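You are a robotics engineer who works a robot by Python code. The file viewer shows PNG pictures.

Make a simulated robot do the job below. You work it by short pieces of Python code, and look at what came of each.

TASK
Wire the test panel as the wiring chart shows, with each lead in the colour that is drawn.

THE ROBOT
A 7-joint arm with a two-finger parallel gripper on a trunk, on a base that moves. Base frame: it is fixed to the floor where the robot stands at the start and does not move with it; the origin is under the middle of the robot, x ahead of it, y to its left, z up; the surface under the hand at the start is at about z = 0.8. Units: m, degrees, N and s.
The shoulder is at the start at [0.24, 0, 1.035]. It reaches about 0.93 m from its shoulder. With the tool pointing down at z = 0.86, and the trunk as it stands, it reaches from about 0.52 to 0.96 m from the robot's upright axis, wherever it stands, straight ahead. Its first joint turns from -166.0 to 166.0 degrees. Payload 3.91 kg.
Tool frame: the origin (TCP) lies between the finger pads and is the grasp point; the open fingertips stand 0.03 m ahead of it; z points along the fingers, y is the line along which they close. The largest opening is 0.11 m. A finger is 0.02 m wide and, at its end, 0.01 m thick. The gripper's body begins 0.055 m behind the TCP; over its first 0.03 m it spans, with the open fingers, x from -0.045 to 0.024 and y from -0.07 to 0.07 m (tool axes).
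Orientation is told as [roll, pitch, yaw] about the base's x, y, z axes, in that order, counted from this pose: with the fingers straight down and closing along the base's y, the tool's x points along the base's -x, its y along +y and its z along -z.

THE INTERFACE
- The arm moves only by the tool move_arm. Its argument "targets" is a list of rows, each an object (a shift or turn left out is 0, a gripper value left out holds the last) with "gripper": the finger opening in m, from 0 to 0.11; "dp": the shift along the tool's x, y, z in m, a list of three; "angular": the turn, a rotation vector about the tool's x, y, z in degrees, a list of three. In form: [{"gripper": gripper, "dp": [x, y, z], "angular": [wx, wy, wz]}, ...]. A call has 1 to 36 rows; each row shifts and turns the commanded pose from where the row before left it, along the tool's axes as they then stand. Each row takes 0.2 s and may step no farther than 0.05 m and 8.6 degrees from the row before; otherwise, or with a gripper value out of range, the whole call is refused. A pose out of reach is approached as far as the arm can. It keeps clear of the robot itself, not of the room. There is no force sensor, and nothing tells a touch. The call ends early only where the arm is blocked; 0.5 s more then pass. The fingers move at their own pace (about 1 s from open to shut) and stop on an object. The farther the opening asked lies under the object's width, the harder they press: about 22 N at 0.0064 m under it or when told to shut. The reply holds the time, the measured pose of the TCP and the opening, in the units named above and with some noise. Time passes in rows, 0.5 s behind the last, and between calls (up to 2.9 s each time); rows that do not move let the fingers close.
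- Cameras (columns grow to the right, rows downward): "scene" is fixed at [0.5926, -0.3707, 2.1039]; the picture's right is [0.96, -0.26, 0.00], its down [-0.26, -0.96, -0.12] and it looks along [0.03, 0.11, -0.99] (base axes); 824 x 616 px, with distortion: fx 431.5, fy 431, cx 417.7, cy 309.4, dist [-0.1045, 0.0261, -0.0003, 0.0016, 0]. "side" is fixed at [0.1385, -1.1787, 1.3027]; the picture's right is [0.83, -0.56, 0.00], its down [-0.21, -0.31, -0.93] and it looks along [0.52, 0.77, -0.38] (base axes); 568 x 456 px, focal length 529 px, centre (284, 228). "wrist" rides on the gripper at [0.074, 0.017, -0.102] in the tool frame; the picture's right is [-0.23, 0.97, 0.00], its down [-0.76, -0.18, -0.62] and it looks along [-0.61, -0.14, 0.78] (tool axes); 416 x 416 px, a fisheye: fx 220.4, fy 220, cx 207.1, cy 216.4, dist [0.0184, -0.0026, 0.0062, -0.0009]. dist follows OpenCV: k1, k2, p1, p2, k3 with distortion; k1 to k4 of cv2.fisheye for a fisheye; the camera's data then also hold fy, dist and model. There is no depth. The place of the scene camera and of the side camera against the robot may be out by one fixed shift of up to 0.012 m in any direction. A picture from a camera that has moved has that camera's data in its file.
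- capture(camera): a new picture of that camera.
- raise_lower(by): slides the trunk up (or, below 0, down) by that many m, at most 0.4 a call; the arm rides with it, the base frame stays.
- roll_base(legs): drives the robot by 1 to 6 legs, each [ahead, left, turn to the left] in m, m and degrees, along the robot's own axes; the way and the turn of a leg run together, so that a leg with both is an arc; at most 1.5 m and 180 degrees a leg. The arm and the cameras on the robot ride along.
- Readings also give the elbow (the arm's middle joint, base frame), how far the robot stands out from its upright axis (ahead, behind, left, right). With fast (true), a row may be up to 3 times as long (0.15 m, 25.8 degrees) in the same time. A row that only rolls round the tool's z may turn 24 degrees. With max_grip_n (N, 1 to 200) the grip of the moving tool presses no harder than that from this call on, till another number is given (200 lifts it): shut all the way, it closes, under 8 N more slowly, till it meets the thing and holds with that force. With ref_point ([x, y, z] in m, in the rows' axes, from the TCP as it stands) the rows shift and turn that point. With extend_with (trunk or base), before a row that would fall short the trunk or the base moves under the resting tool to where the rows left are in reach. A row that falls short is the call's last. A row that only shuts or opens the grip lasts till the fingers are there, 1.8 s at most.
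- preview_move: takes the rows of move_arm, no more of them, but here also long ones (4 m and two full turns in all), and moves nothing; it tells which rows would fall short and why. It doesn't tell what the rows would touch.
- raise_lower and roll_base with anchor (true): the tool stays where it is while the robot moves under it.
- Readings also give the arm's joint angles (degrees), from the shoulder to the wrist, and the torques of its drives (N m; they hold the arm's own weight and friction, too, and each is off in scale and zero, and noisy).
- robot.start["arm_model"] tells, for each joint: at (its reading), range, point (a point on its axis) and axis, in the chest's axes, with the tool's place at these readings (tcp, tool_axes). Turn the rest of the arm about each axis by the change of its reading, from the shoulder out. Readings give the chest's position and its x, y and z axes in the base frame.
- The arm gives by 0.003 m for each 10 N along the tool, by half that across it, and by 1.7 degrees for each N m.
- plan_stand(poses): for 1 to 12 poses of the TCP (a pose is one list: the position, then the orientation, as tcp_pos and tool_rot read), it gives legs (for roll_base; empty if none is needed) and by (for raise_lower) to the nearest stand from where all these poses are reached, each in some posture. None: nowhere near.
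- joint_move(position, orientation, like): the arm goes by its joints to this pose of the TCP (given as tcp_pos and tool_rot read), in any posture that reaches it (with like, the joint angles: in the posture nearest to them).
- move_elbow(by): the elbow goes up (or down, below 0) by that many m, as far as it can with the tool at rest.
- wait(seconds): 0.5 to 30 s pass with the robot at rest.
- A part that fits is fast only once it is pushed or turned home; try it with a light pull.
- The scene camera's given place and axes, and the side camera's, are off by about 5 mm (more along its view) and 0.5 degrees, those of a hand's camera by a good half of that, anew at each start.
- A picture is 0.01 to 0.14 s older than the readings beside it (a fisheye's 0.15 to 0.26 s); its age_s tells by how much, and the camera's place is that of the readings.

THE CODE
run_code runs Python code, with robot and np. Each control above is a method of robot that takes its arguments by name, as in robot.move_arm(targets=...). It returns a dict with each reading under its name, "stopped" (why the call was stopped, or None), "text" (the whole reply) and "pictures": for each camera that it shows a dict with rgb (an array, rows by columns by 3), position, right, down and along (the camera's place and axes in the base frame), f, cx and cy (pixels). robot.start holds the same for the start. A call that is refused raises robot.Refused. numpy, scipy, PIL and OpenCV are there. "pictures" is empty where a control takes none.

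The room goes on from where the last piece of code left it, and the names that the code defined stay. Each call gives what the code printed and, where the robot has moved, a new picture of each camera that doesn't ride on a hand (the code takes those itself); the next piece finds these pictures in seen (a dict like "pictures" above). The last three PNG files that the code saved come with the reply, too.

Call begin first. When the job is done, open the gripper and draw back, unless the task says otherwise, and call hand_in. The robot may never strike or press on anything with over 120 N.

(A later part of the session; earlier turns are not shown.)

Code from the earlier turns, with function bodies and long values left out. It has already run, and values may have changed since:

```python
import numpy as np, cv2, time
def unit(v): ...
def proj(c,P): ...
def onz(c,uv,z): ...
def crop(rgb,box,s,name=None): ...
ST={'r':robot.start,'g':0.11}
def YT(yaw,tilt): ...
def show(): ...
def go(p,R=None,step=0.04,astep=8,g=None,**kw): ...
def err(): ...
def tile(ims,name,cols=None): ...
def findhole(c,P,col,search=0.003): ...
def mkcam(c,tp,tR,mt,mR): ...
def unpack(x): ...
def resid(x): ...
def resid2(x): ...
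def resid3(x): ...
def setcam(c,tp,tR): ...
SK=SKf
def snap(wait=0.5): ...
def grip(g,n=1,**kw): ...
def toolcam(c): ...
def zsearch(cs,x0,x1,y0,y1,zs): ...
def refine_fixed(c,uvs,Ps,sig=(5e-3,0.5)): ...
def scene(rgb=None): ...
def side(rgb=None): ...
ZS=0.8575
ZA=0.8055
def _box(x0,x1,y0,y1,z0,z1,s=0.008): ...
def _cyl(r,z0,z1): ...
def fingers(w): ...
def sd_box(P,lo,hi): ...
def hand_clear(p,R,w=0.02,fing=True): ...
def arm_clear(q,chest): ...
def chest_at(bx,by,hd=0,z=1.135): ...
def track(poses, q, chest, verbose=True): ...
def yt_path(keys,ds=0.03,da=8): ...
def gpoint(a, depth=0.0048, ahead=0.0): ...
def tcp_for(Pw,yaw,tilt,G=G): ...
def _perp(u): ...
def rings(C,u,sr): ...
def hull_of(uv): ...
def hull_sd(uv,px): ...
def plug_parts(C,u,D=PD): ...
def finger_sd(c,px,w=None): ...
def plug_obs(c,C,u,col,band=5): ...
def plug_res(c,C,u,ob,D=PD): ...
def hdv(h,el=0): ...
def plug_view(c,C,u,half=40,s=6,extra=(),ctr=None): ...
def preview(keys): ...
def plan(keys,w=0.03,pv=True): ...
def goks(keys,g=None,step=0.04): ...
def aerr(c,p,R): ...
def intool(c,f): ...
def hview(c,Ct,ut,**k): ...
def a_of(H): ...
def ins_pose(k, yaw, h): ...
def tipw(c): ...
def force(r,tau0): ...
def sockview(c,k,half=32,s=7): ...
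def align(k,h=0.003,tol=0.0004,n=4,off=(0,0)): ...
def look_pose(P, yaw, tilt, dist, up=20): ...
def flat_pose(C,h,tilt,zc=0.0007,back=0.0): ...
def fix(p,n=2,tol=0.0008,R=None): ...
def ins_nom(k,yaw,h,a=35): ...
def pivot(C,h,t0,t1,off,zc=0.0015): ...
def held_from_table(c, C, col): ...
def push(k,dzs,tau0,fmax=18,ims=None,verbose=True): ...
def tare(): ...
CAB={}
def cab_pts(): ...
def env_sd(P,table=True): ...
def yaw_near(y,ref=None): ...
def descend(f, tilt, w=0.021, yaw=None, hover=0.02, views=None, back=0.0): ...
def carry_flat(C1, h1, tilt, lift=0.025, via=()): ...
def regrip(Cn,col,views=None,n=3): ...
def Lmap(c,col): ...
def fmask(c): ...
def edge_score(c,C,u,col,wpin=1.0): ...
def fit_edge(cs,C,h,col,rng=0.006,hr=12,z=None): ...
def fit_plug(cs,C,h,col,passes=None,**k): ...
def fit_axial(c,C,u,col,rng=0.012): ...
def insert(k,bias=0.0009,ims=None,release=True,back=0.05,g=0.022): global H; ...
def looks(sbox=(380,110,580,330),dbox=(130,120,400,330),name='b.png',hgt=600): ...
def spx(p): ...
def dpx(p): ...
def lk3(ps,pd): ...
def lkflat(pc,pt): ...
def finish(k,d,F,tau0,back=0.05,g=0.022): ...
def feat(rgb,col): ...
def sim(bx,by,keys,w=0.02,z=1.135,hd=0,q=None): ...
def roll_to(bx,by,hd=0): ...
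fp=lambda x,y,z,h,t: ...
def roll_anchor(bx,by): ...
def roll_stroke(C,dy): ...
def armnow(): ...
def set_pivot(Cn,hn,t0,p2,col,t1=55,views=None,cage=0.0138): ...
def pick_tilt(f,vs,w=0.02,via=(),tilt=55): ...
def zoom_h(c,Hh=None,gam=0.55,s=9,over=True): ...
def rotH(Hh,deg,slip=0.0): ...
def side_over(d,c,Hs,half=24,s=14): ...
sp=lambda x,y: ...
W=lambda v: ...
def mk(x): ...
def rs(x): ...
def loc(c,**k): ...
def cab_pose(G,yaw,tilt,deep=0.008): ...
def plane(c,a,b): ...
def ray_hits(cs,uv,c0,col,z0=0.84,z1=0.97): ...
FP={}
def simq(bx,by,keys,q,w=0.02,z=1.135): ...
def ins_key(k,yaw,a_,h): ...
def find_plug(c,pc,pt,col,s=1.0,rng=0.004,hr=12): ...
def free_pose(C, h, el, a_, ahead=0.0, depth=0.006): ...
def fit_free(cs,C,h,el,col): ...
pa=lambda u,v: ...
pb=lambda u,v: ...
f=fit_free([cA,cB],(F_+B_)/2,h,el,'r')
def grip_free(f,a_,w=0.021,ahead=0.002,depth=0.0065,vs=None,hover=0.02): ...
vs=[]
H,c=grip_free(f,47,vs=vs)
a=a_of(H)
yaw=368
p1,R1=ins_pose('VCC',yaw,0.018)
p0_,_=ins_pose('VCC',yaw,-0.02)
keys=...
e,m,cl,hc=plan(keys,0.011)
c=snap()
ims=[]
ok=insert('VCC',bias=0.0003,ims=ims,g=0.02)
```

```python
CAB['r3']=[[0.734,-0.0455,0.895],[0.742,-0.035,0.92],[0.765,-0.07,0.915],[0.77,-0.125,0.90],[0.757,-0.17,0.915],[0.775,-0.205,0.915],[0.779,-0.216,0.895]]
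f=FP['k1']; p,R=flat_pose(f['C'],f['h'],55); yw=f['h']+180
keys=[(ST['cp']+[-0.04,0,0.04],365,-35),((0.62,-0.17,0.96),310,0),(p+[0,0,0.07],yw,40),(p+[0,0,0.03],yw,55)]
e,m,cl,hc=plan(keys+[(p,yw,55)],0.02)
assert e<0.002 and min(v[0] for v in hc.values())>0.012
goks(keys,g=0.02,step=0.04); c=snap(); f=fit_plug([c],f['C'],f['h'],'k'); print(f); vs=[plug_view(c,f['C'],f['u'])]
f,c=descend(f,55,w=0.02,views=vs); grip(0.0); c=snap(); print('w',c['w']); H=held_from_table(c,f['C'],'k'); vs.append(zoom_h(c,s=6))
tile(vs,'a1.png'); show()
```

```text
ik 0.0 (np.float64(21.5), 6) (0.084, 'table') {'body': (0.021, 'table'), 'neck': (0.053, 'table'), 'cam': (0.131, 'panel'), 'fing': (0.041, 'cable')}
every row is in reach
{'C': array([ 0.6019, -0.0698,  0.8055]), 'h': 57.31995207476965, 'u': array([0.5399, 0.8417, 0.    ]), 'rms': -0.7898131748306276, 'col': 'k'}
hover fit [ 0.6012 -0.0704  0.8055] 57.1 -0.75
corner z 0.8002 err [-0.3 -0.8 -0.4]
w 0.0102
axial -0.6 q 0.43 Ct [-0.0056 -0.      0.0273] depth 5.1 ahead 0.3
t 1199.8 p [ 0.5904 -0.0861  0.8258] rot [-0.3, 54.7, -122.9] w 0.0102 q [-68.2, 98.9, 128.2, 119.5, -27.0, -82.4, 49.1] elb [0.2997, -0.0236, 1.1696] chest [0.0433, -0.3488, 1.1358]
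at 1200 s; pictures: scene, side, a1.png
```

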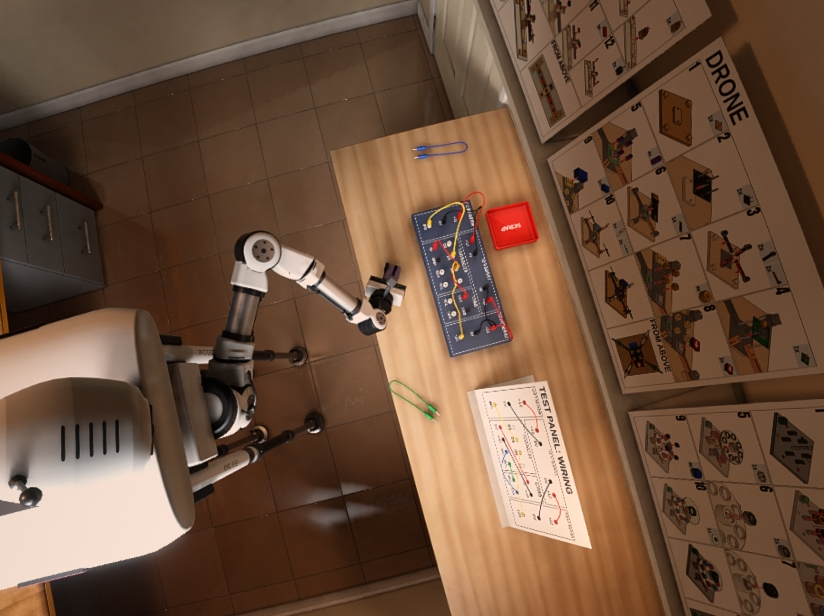

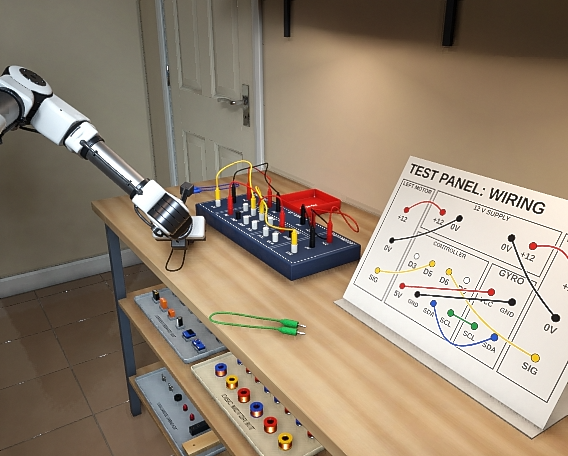

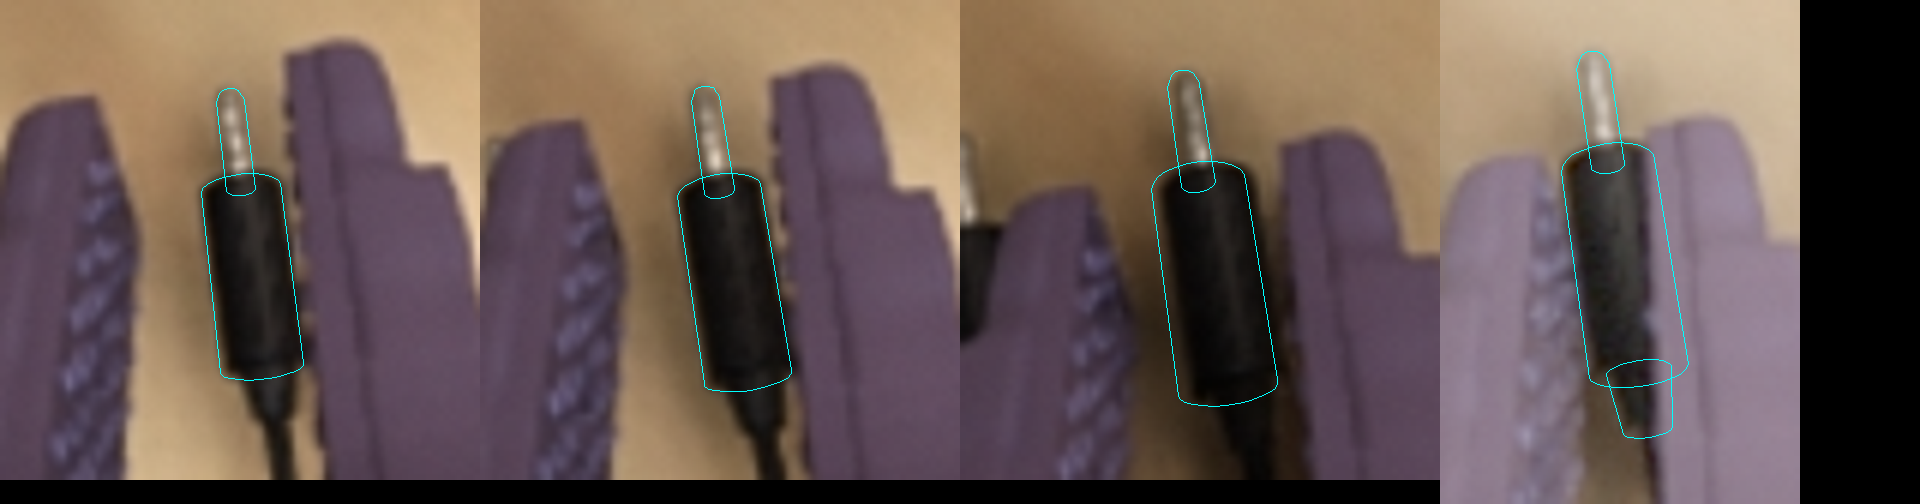

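```python
a=a_of(H); yaw=358; p1,R1=ins_pose('CGND',yaw,0.016); p0_,_=ins_pose('CGND',yaw,-0.02); print(hand_clear(p0_,R1,0.02))
keys=[(ST['cp']+[0,0,0.03],237,50),((0.62,-0.11,0.885),265,20),((0.65,-0.13,0.91),315,-10),(p1+[-0.02,-0.02,0.008],yaw-5,-a),(p1,yaw,-a)]
e,m,cl,hc=plan(keys,0.011)
assert e<0.002 and min(v[0] for v in hc.values())>0.008
goks(keys,step=0.02)
c=snap(); loc(c); tile([sockview(c,'CGND'),crop(c['rgb'],(0,0,416,416),1.4)],'a.png')
show(); looks((330,130,560,400),(130,130,370,300))
```

```text
{'body': (0.04, 'cable'), 'neck': (0.097, 'cable'), 'cam': (0.107, 'table'), 'fing': (0.005, 'posts')}
ik 0.0 (np.float64(23.0), 6) (0.106, 'table') {'body': (0.039, 'table'), 'neck': (0.073, 'table'), 'cam': (0.113, 'cable'), 'fing': (0.019, 'posts')}
every row is in reach
loc 6 [ 0.34 -0.14 -0.36  0.01  0.01  0.03] rms px 0.08
t 1208.0 p [ 0.7139 -0.083   0.9212] rot [-0.4, -35.1, -2.1] w 0.0108 q [-79.5, 83.1, 91.2, 96.9, -72.9, -55.8, -18.3] elb [0.2442, -0.0056, 1.0956] chest [0.0424, -0.3494, 1.1386]
at 1209 s; pictures: scene, side, a.png, b.png
```

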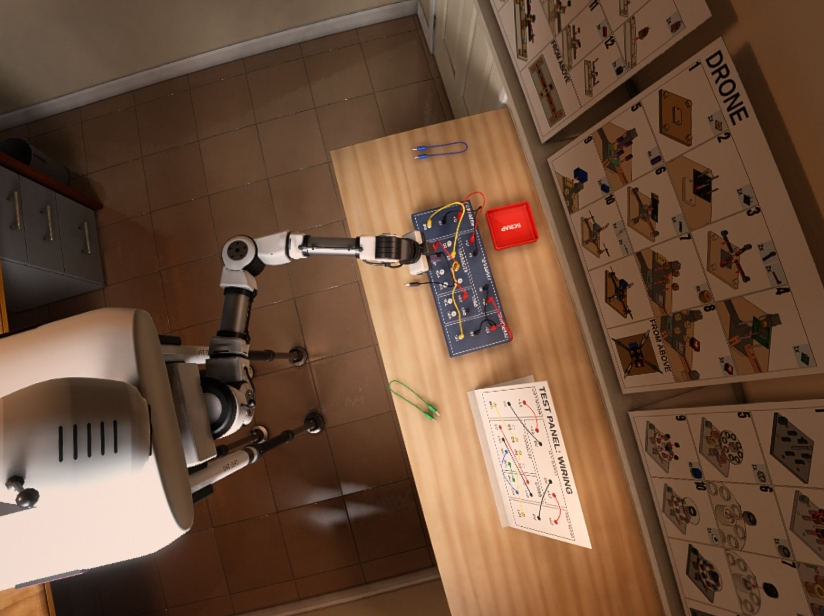

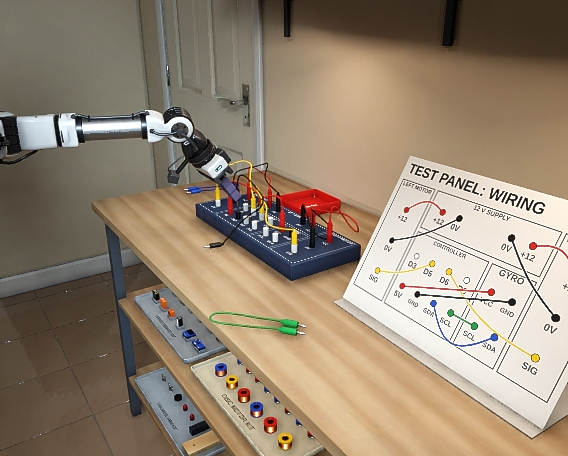

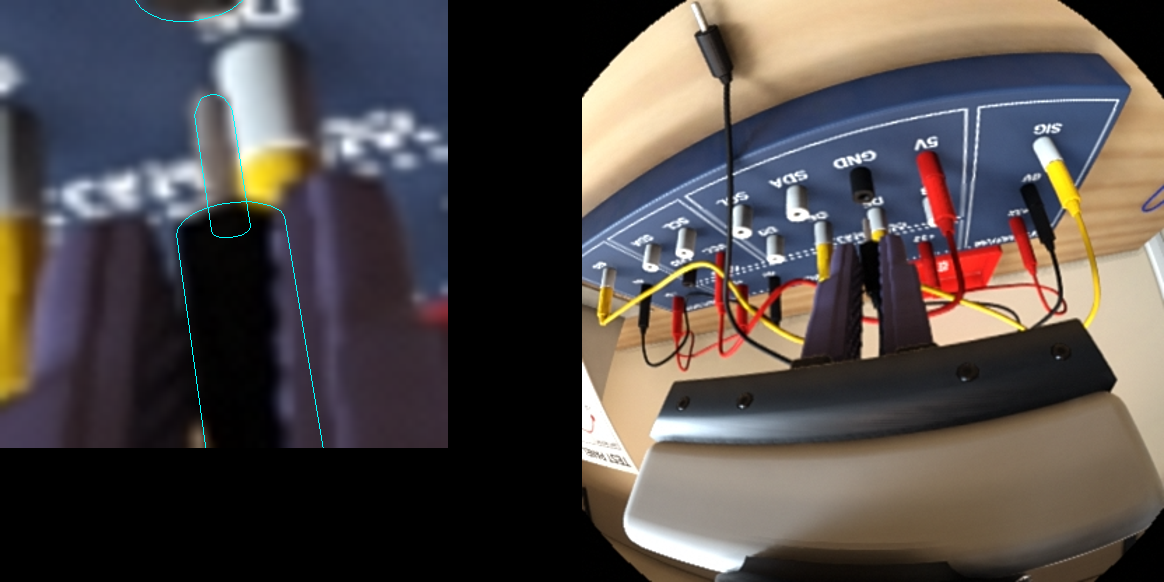

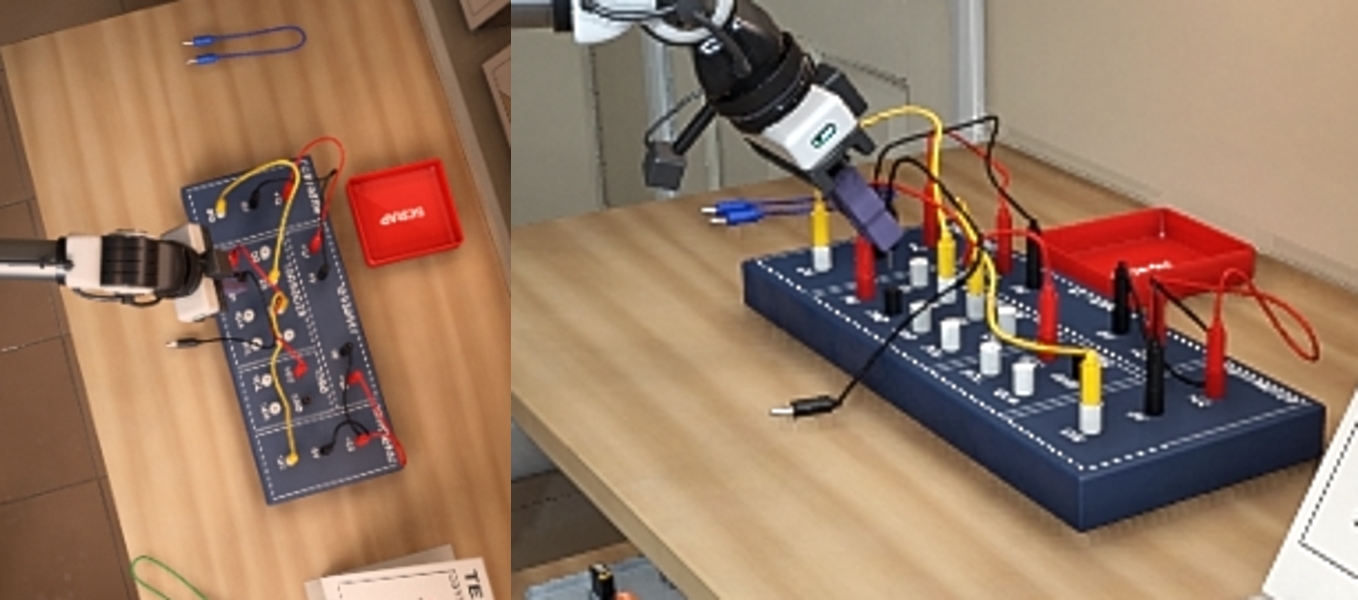

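```python
ims=[]
ok=insert('CGND',bias=0.0,ims=ims,g=0.02); print(ok)
tile(ims,'a.png'); show(); looks((330,130,560,400),(130,130,370,300))
```

```text
tip err [-0.24  1.38 -1.27] axis [-0.003 -0.006 -1.   ]
tip err [ 0.08  0.12 -0.1 ] axis [-0.003 -0.005 -1.   ]
  tip [ 0.1  0.4 -1.7] F [1.2 0.4 1. ]
  tip [ 1.   0.7 -4.7] F [3.8 1.5 3.3]
  tip [  0.7   1.  -10.2] F [0.4 0.6 7. ]
  tip [  1.    0.7 -11.1] F [0.1 0.3 9. ]
  tip [  1.    0.7 -12. ] F [ 0.3  0.3 12.1]
  tip [  0.7   0.9 -15.9] F [ 0.3  0.2 10. ]
  tip [  1.4   0.6 -16.5] F [-0.2  0.1 14.7]
  tip [  1.7   0.5 -16.7] F [ 1.6 -0.3 18.1]
pull test: moved 0.6 mm at -2.9 N OK
True
t 1230.7 p [ 0.6854 -0.0817  0.9273] rot [-0.4, -35.2, -1.7] w 0.0199 q [-84.0, 83.6, 91.3, 102.4, -72.4, -56.4, -20.0] elb [0.2147, 0.0055, 1.096] chest [0.0438, -0.3498, 1.1387]
at 1231 s; pictures: scene, side, a.png, b.png
```

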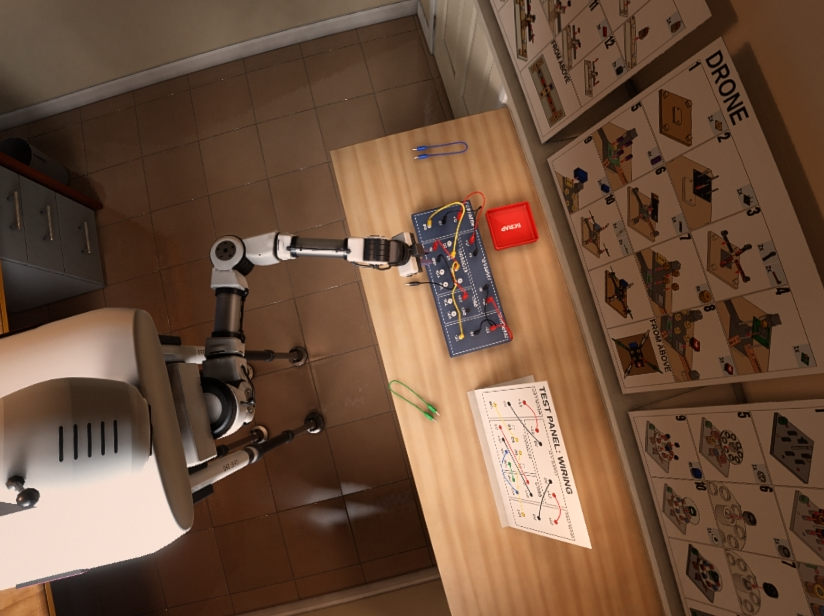

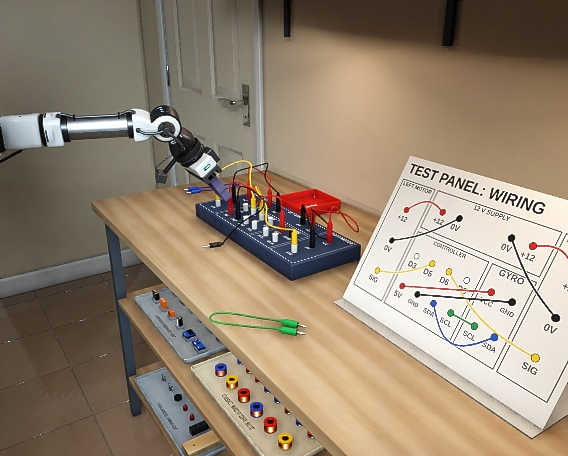

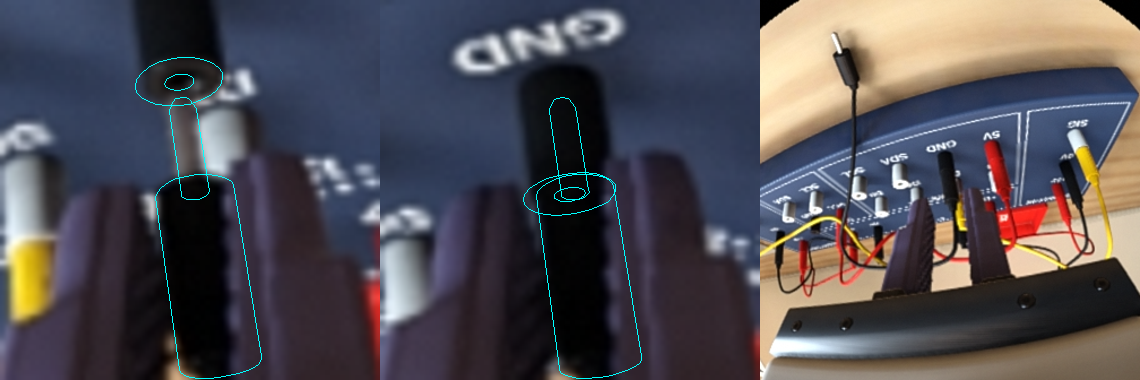

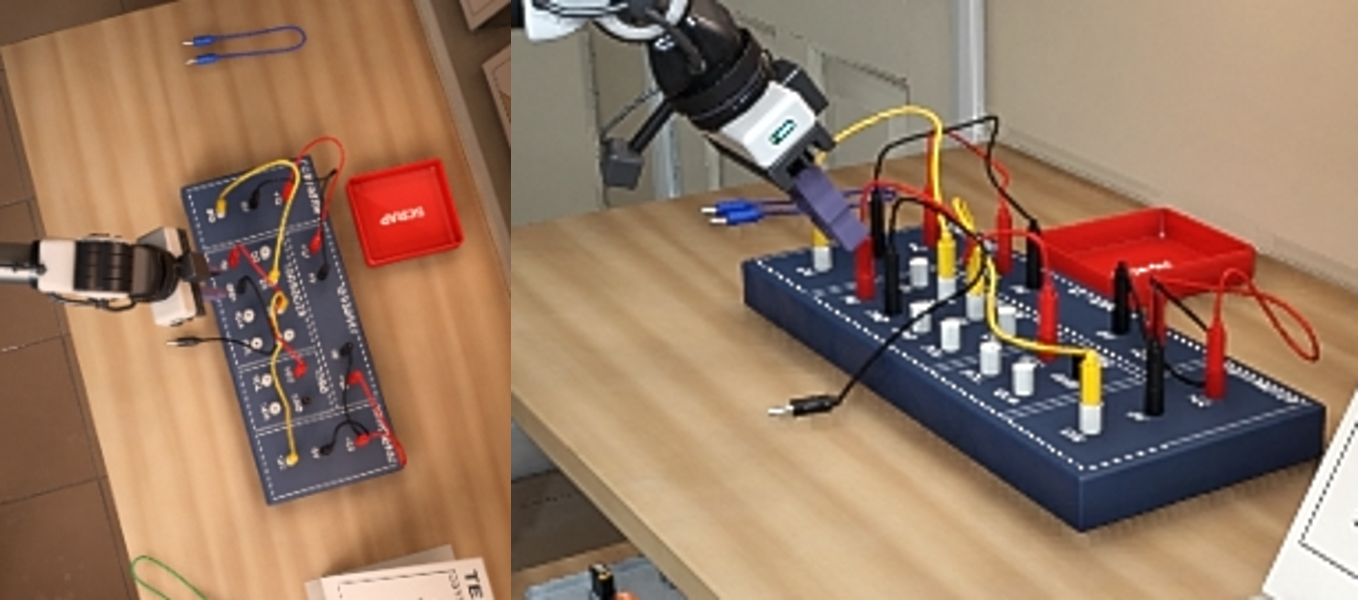

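```python
c=snap(); loc(c)
f=find_plug(c,(40+(847-760)*336/380,69*336/380),(40+(836-760)*336/380,33*336/380),'k'); vs=[plug_view(c,f['C'],f['u'])]
t0=5; p,R=flat_pose(f['C'],f['h'],t0); yw=yaw_near(f['h']+180)
keys=[(ST['cp']+[-0.03,-0.01,0.02],355,-25),(p+[-0.008,0.002,0.07],yw,t0-5),(p+[0,0,0.03],yw,t0)]
e,m,cl,hc=plan(keys+[(p,yw,t0)],0.021)
assert e<0.002 and min(v[0] for v in hc.values())>0.006
goks(keys,g=0.021,step=0.03); c=snap(); f=fit_plug([c],f['C'],f['h'],'k'); print(f); vs.append(plug_view(c,f['C'],f['u']))
f,c=descend(f,t0); grip(0.0); c=snap(); print('w',c['w']); vs.append(plug_view(c,f['C'],f['u']))
assert c['w']>0.009
Ct=c['R'].T@(f['C']-c['P']); Ct[1]=0; print(Ct)
Cn=np.array([0.607,-0.185,0.8105]); hn=220; t1=t0-15; pn=Cn-YT(hn+180,t1)@Ct
keys=[(ST['cp']+[0,0,0.01],yw,t0),(pn+[-0.008,-0.006,0.008],hn+180,t1),(pn+[0,0,0.003],hn+180,t1)]
e,m,cl,hc=plan(keys,0.021); assert e<0.002 and min(v[0] for v in hc.values())>0.006
goks(keys,step=0.015); c=snap(); go(ST['cp']+pn-c['P'],step=0.004); grip(0.024); go(ST['cp']+[0,0,0.035],step=0.01)
cA=snap(1.5); vs.append(plug_view(cA,Cn,hdv(hn,-15)))
tile(vs,'a1.png'); looks((330,130,560,400),(150,170,310,290))
```

```text
loc 5 [ 0.44  0.   -0.32 -0.01  0.01  0.03] rms px 0.13
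guess [ 0.6478 -0.1289  0.8055] 165.3 fit [ 0.6461 -0.1287  0.8055] 169.6 -0.89
ik 0.0 (np.float64(27.3), 6) (0.084, 'cable') {'body': (0.021, 'posts'), 'neck': (0.06, 'cable'), 'cam': (0.126, 'table'), 'fing': (0.029, 'panel')}
every row is in reach
{'C': array([ 0.6463, -0.129 ,  0.8055]), 'h': 169.32069531905606, 'u': array([-0.9827,  0.1853,  0.    ]), 'rms': -0.8966716663286591, 'col': 'k'}
hover fit [ 0.6466 -0.1289  0.8055] 169.3 -0.9
corner z 0.8012 err [-1.7 -0.   0.5]
w 0.0108
[-0.0025  0.      0.0264]
ik 0.0 (np.float64(29.6), 6) (0.091, 'cable') {'body': (0.021, 'posts'), 'neck': (0.063, 'cable'), 'cam': (0.11, 'table'), 'fing': (0.03, 'panel')}
every row is in reach
at 1249 s; pictures: scene, side, a1.png, b.png
```

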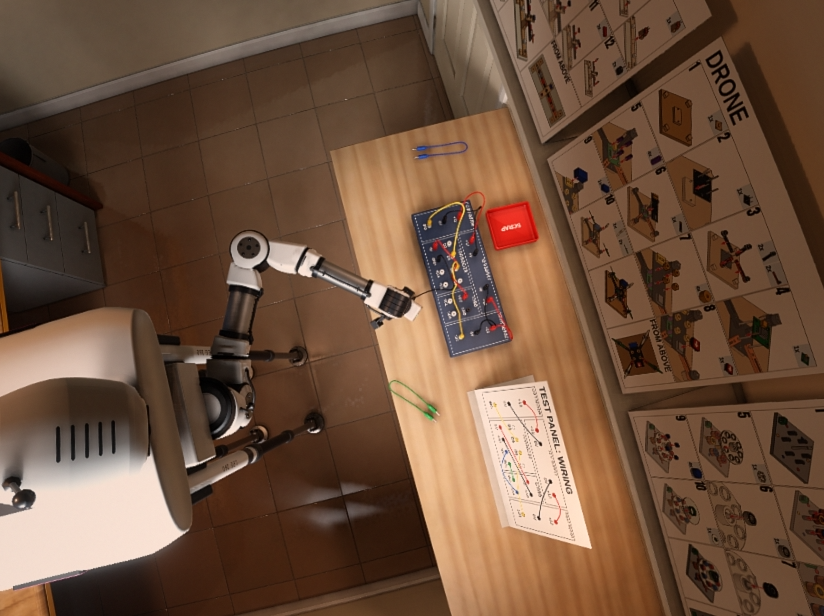

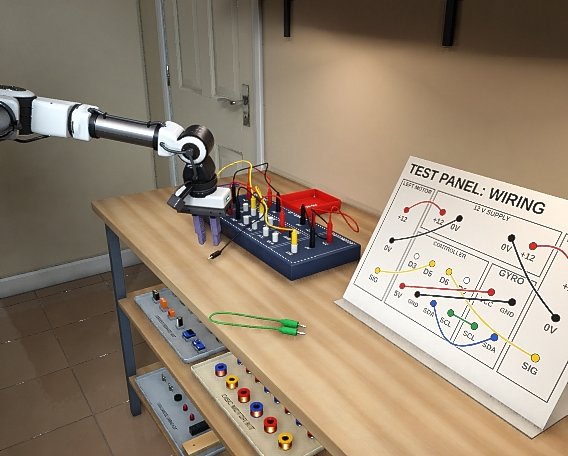

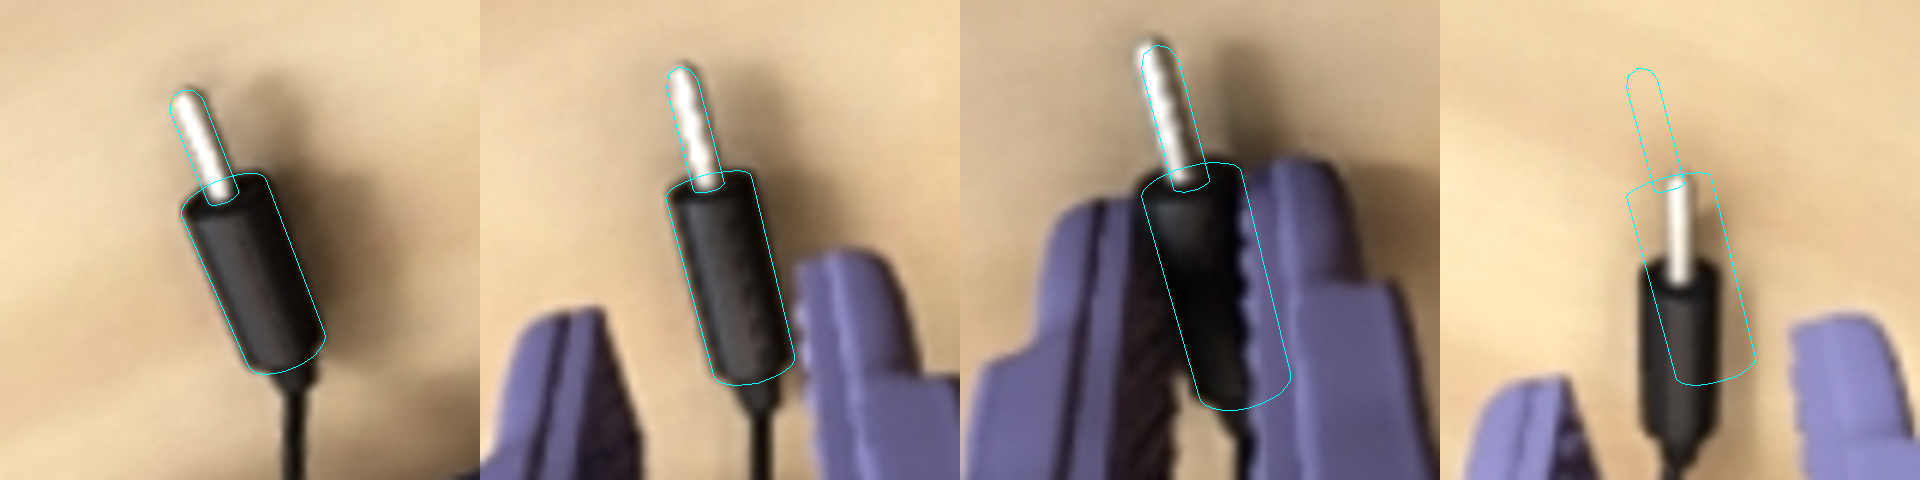

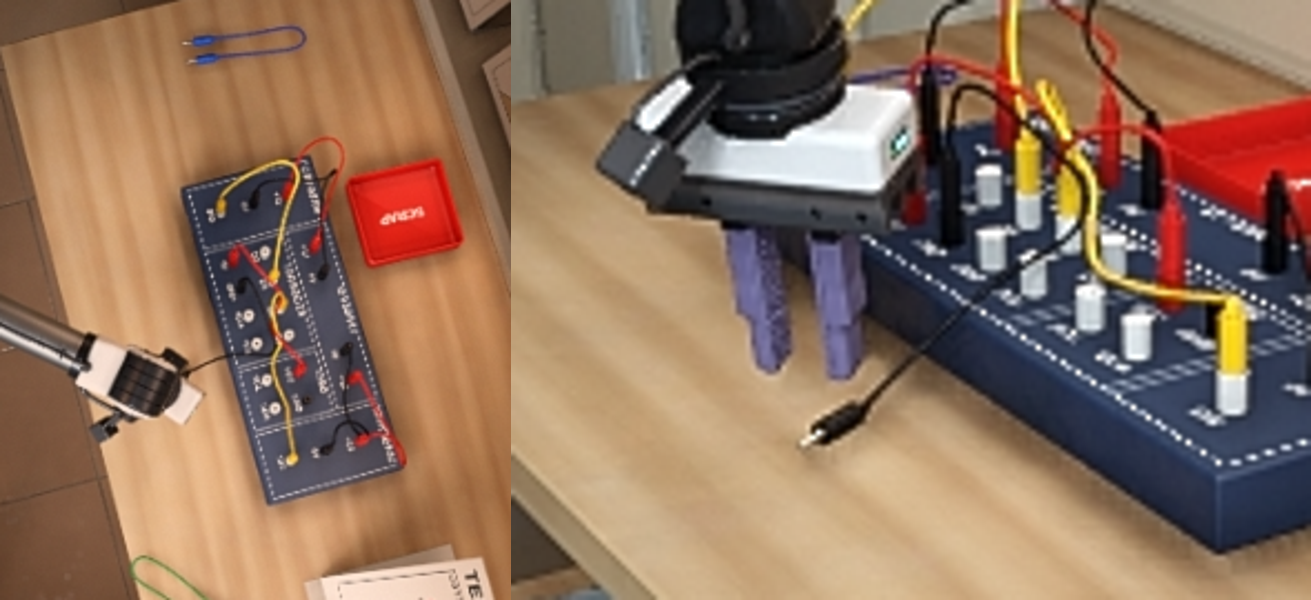

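```python
goks([((0.615,-0.165,0.89),440,12)],g=0.04,step=0.03); cB=snap(); loc(cB)
m=proj(cA,Cn+hdv(hn,-15)*0.005)[0]; o=np.array([int(m[0])-40,int(m[1])-40]); pa=lambda u,v:(np.array([u,v])+.5)/6-.5+o
T=onz(cA,pa(240,177),0.803)[0]; B_=onz(cA,pa(238,420),0.81)[0]; u=unit(T-B_); h=np.degrees(np.arctan2(u[1],u[0]))%360; print(T,B_,h)
C0=T-hdv(h,-9)*0.029
p,R,t=free_pose(C0,h,-9,55); goks([(p+[-0.005,-0.003,0.05],yaw_near(h+180),15)],g=0.024,step=0.02); cC=snap(); loc(cC)
f=fit_free([cA,cB,cC],C0,h,-9,'k'); print(f, f['C']+f['u']*0.029)
tile([plug_view(cc,f['C'],f['u']) for cc in (cA,cB,cC)],'a1.png')
for a_ in (55,50,47):
    p,R,t=free_pose(f['C'],f['h'],f['el'],a_); print(a_,t); plan([(p+[0,0,0.02],yaw_near(f['h']+180),t),(p,yaw_near(f['h']+180),t)],0.021)
```

```text
loc 5 [ 0.2   0.25  0.18 -0.   -0.    0.  ] rms px 0.08
[ 0.5975 -0.1913  0.803 ] [ 0.6301 -0.1758  0.81  ] 205.44992697369847
loc: too few []
{'C': array([ 0.6216, -0.1789,  0.806 ]), 'h': np.float64(206.77543817902048), 'el': np.float64(4.381220582001898), 'u': array([-0.8902, -0.4492,  0.0764]), 'rms': np.float64(-0.8380530032018821), 'col': 'k'} [ 0.5958 -0.192   0.8082]
55 39.3812205820019
ik 0.0 (np.float64(7.2), 6) (-0.001, 'cable') {'body': (0.004, 'panel'), 'neck': (0.003, 'cable'), 'cam': (0.111, 'cable'), 'fing': (0.025, 'panel')}
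every row is in reach
50 44.3812205820019
ik 0.0 (np.float64(2.6), 6) (-0.016, 'cable') {'body': (-0.004, 'panel'), 'neck': (-0.0, 'cable'), 'cam': (0.1, 'cable'), 'fing': (0.019, 'panel')}
every row is in reach
47 47.3812205820019
ik 0.0018 (np.float64(0.0), 6) (-0.024, 'cable') {'body': (-0.008, 'panel'), 'neck': (0.001, 'cable'), 'cam': (0.093, 'cable'), 'fing': (0.015, 'panel')}
every row is in reach
at 1253 s; pictures: scene, side, a1.png
```

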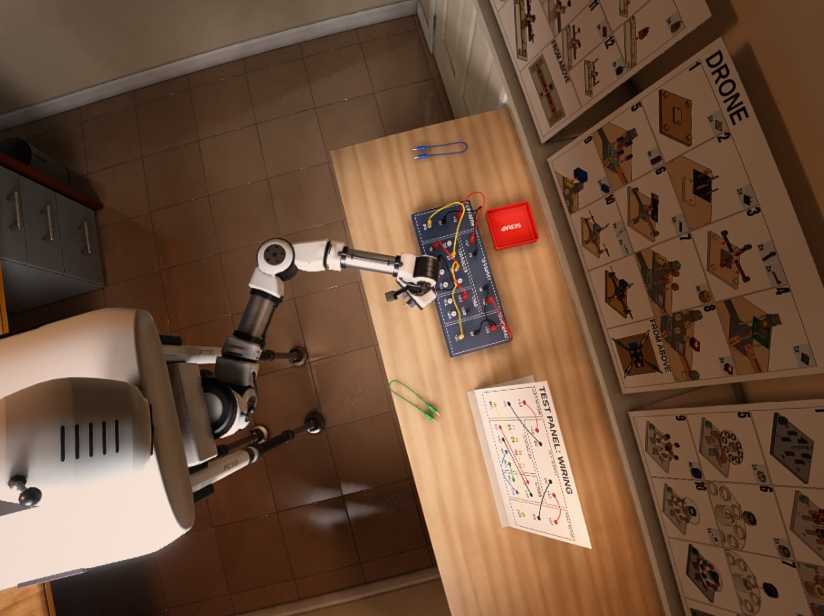

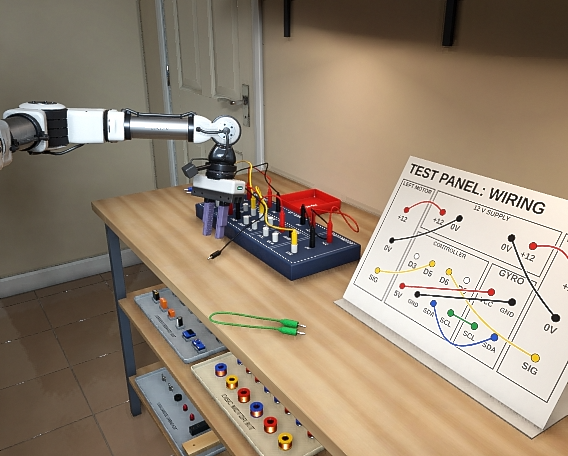

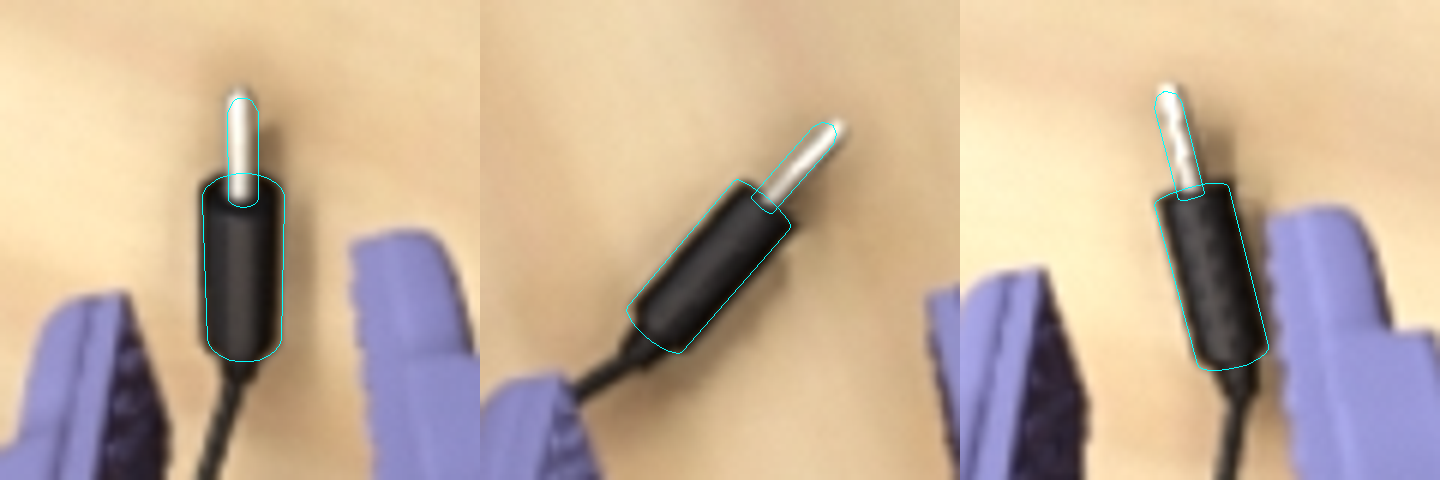

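```python
CAB['k3']=[[0.734,-0.0855,0.895],[0.74,-0.10,0.92],[0.755,-0.14,0.91],[0.755,-0.175,0.885],[0.72,-0.18,0.86]]
f=fit_plug([cC],np.array([0.621,-0.179,ZA]),207,'k',rng=0.003,hr=6); print(f); f['el']=0
for yaw in (345,360,375):
    Ct,u=gpoint(59,0.005,0.005); R=YT(yaw,-59); p=np.array([*SK['GGND'][:2],ZS-0.018])-R@(Ct+u*0.029); print(yaw,hand_clear(p,R,0.02))
vs=[]
H,c=grip_free(f,59,ahead=0.005,depth=0.0049,vs=vs); print(H['C'],a_of(H))
H=held_from_table(c,f['C'],'k'); print(a_of(H)); vs.append(zoom_h(c,s=6)); tile(vs,'a1.png'); show(); looks((330,130,560,400),(150,170,310,290))
```

```text
{'C': array([ 0.6216, -0.1789,  0.8055]), 'h': 207.3624526598101, 'u': array([-0.8881, -0.4596,  0.    ]), 'rms': -0.8627606647115329, 'col': 'k'}
345 {'body': (0.021, 'cable'), 'neck': (0.076, 'panel'), 'cam': (0.044, 'panel'), 'fing': (0.001, 'cable')}
360 {'body': (0.029, 'posts'), 'neck': (0.081, 'panel'), 'cam': (0.047, 'table'), 'fing': (-0.0, 'cable')}
375 {'body': (0.015, 'posts'), 'neck': (0.071, 'posts'), 'cam': (0.047, 'table'), 'fing': (0.0, 'cable')}
ik 0.0 (np.float64(13.6), 6) (0.025, 'cable') {'body': (0.003, 'cable'), 'neck': (0.019, 'cable'), 'cam': (0.124, 'cable'), 'fing': (0.03, 'panel')}
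every row is in reach
corner z 0.8006 err [ 1.6  0.4 -0. ]
w 0.011
[-0.0019  0.      0.0292] 58.91846267455309
axial 0.6 q 0.56 Ct [-0.0013 -0.      0.0295] depth 4.9 ahead 7.2
58.91913166488447
t 1258.7 p [ 0.6336 -0.1731  0.8318] rot [-0.2, 31.1, 27.0] w 0.011 q [-54.9, 81.4, 97.6, 67.0, -105.1, -103.5, -40.7] elb [0.374, -0.0803, 1.0741] chest [0.0419, -0.3497, 1.1316]
at 1259 s; pictures: scene, side, a1.png, b.png
```

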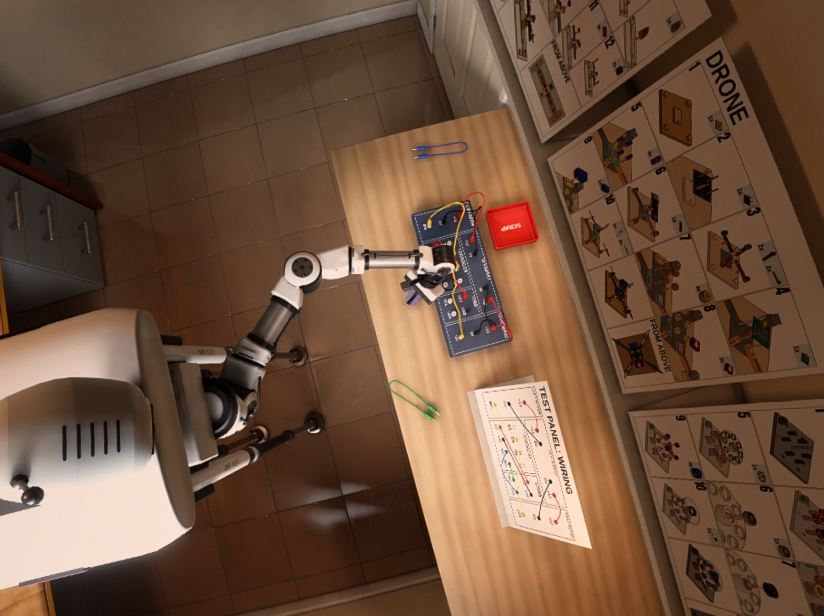

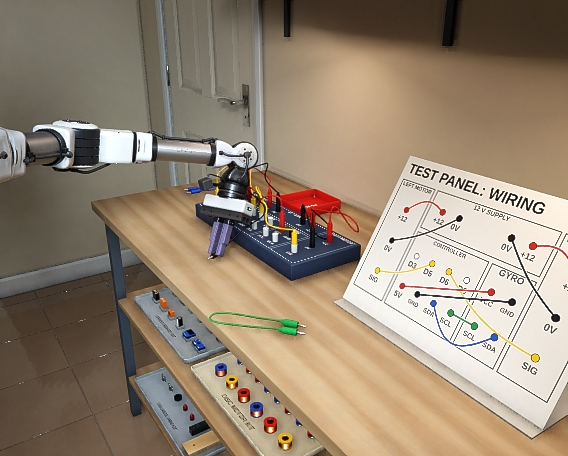

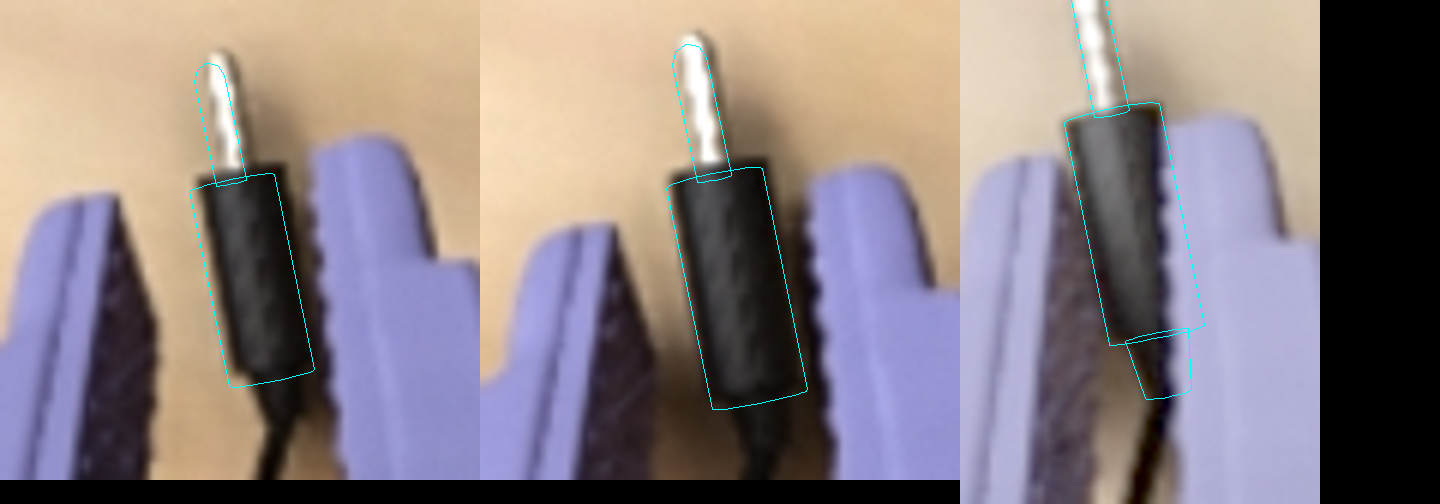

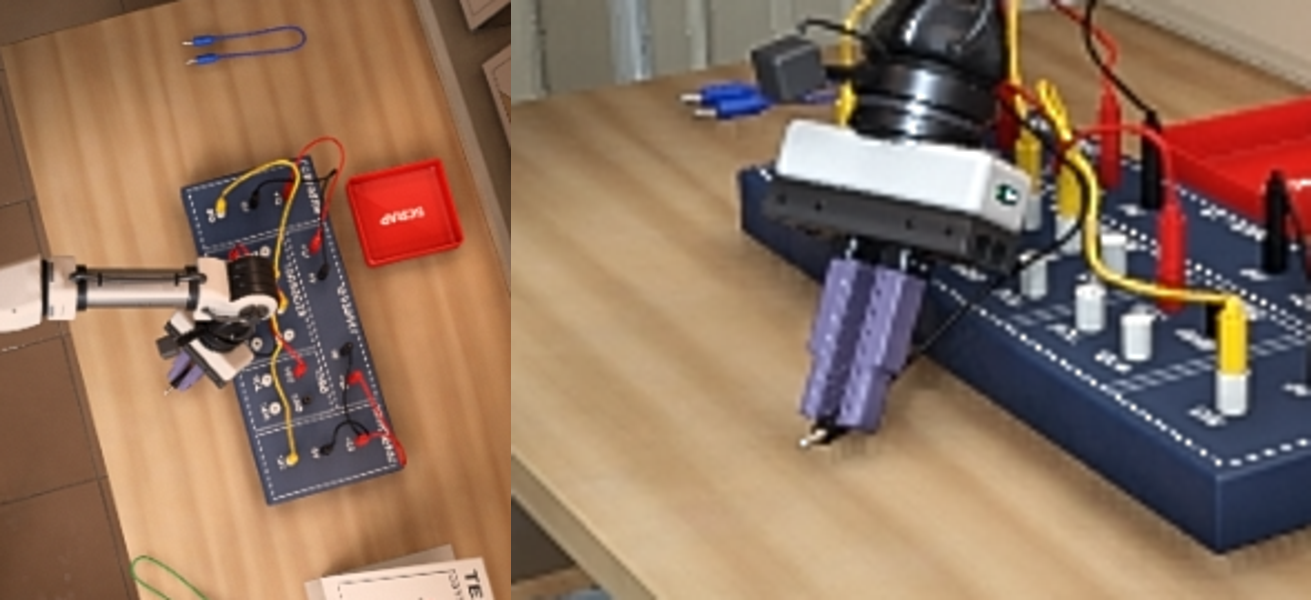

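```python
a=a_of(H); yaw=360; p1,R1=ins_pose('GGND',yaw,0.018)
CAB.pop('k3')
keys=[(ST['cp']+[-0.005,0,0.05],387,18),((0.63,-0.19,0.95),385,-15),((0.69,-0.21,1.0),375,-45),(p1+[0.045,0.02,0.07],yaw,-a),(p1+[0.02,0.005,0.035],yaw,-a),(p1+[0,0,0.015],yaw,-a),(p1,yaw,-a)]
e,m,cl,hc=plan(keys,0.011)
assert e<0.002 and min(v[0] for v in hc.values())>0.012
goks(keys,step=0.025)
c=snap(); loc(c); tile([sockview(c,'GGND',half=38,s=6),crop(c['rgb'],(0,0,416,416),1.4)],'a.png')
show(); looks((330,130,560,400),(150,130,390,300))
```

```text
ik 0.0 (np.float64(17.0), 6) (0.067, 'cable') {'body': (0.032, 'cable'), 'neck': (0.051, 'cable'), 'cam': (0.077, 'panel'), 'fing': (0.019, 'posts')}
every row is in reach
loc 3 [ 0.14 -0.17 -1.26 -0.09 -0.01 -0.  ] rms px 0.25
t 1267.0 p [ 0.752  -0.2565  0.9187] rot [-0.3, -58.9, 0.0] w 0.011 q [-70.2, 75.9, 99.2, 112.2, -23.1, -49.5, -64.3] elb [0.2919, -0.0315, 1.055] chest [0.0432, -0.3488, 1.1471]
at 1267 s; pictures: scene, side, a.png, b.png
```

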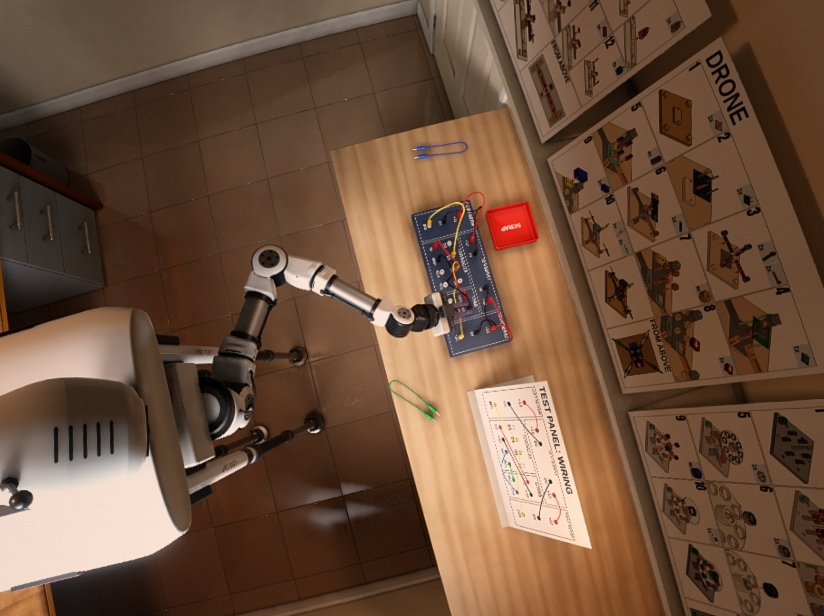

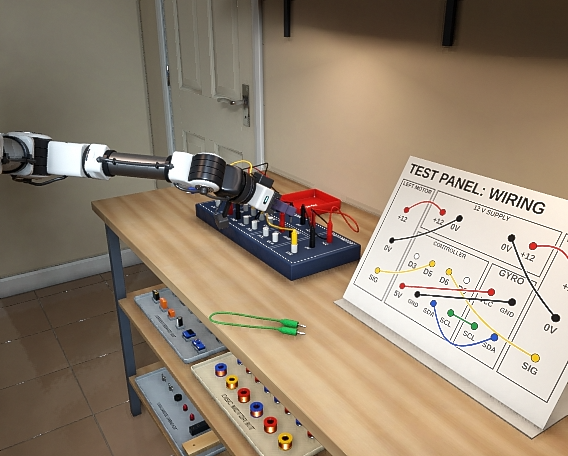

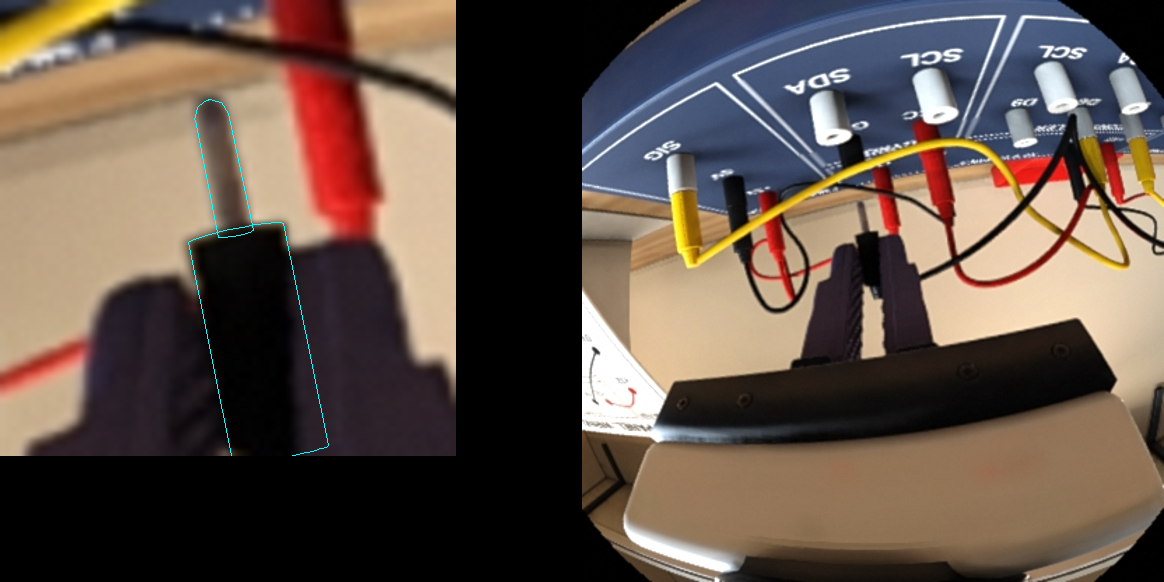

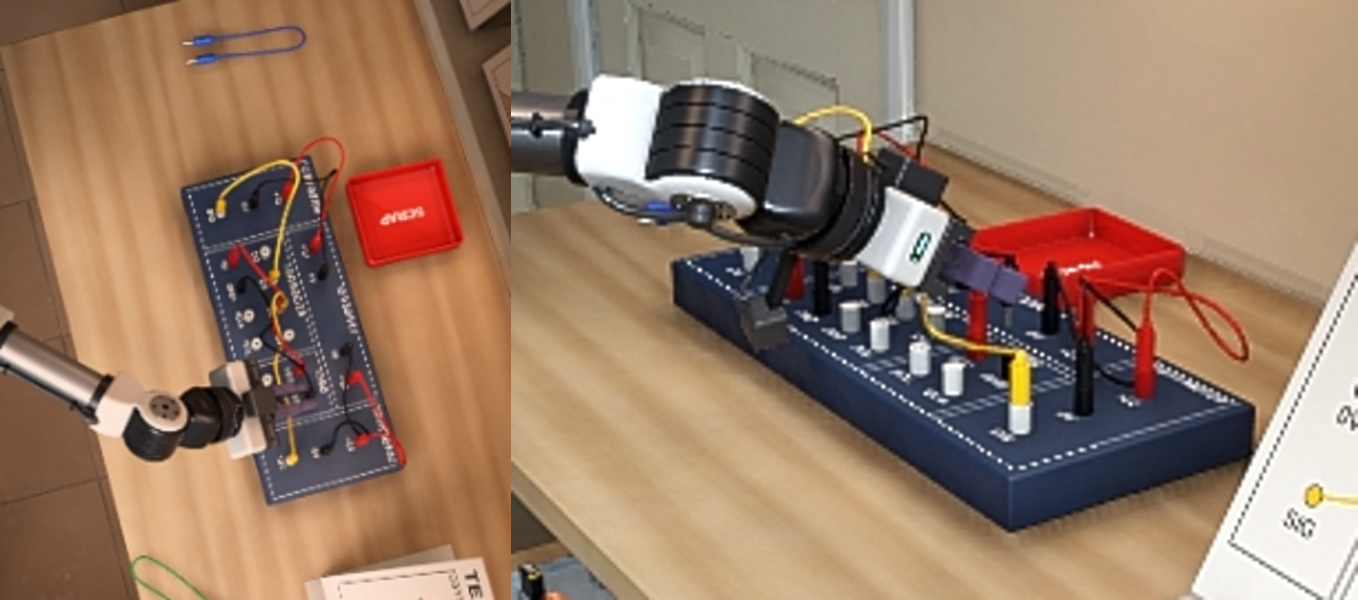

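```python
ims=[]
ok=insert('GGND',bias=0.0003,ims=ims,g=0.02); print(ok)
tile(ims,'a.png'); show(); looks((330,130,560,400),(150,130,390,300))
```

```text
tip err [-0.19 -0.17 -0.97] axis [-0.001 -0.003 -1.   ]
  tip [ 1.4  0.5 -1.9] F [ 0.7  0.1 -0.1]
  tip [ 2.5  1.4 -5.1] F [2.6 1.  2.4]
  tip [ 1.5  0.9 -9. ] F [1.5 0.7 4.4]
  tip [  0.8   0.2 -10. ] F [1.6 0.5 7.6]
  tip [  0.8  -0.2 -11.8] F [ 1.7  0.8 11.3]
  tip [  1.3   0.3 -15.1] F [-0.4  1.2  8.3]
  tip [  1.5  -0.8 -15.3] F [ 1.9  2.2 10.8]
  tip [  2.5   0.3 -15.7] F [ 2.6  1.9 13.7]
  tip [  2.4  -0.1 -15.4] F [ 3.1  1.9 17.1]
pull test: moved -0.2 mm at -2.0 N OK
True
t 1288.6 p [ 0.7119 -0.2569  0.9078] rot [-0.5, -58.8, 0.3] w 0.02 q [-75.9, 72.8, 101.5, 118.9, -19.3, -51.7, -64.0] elb [0.2594, -0.0248, 1.0346] chest [0.0432, -0.3488, 1.1481]
at 1289 s; pictures: scene, side, a.png, b.png
```

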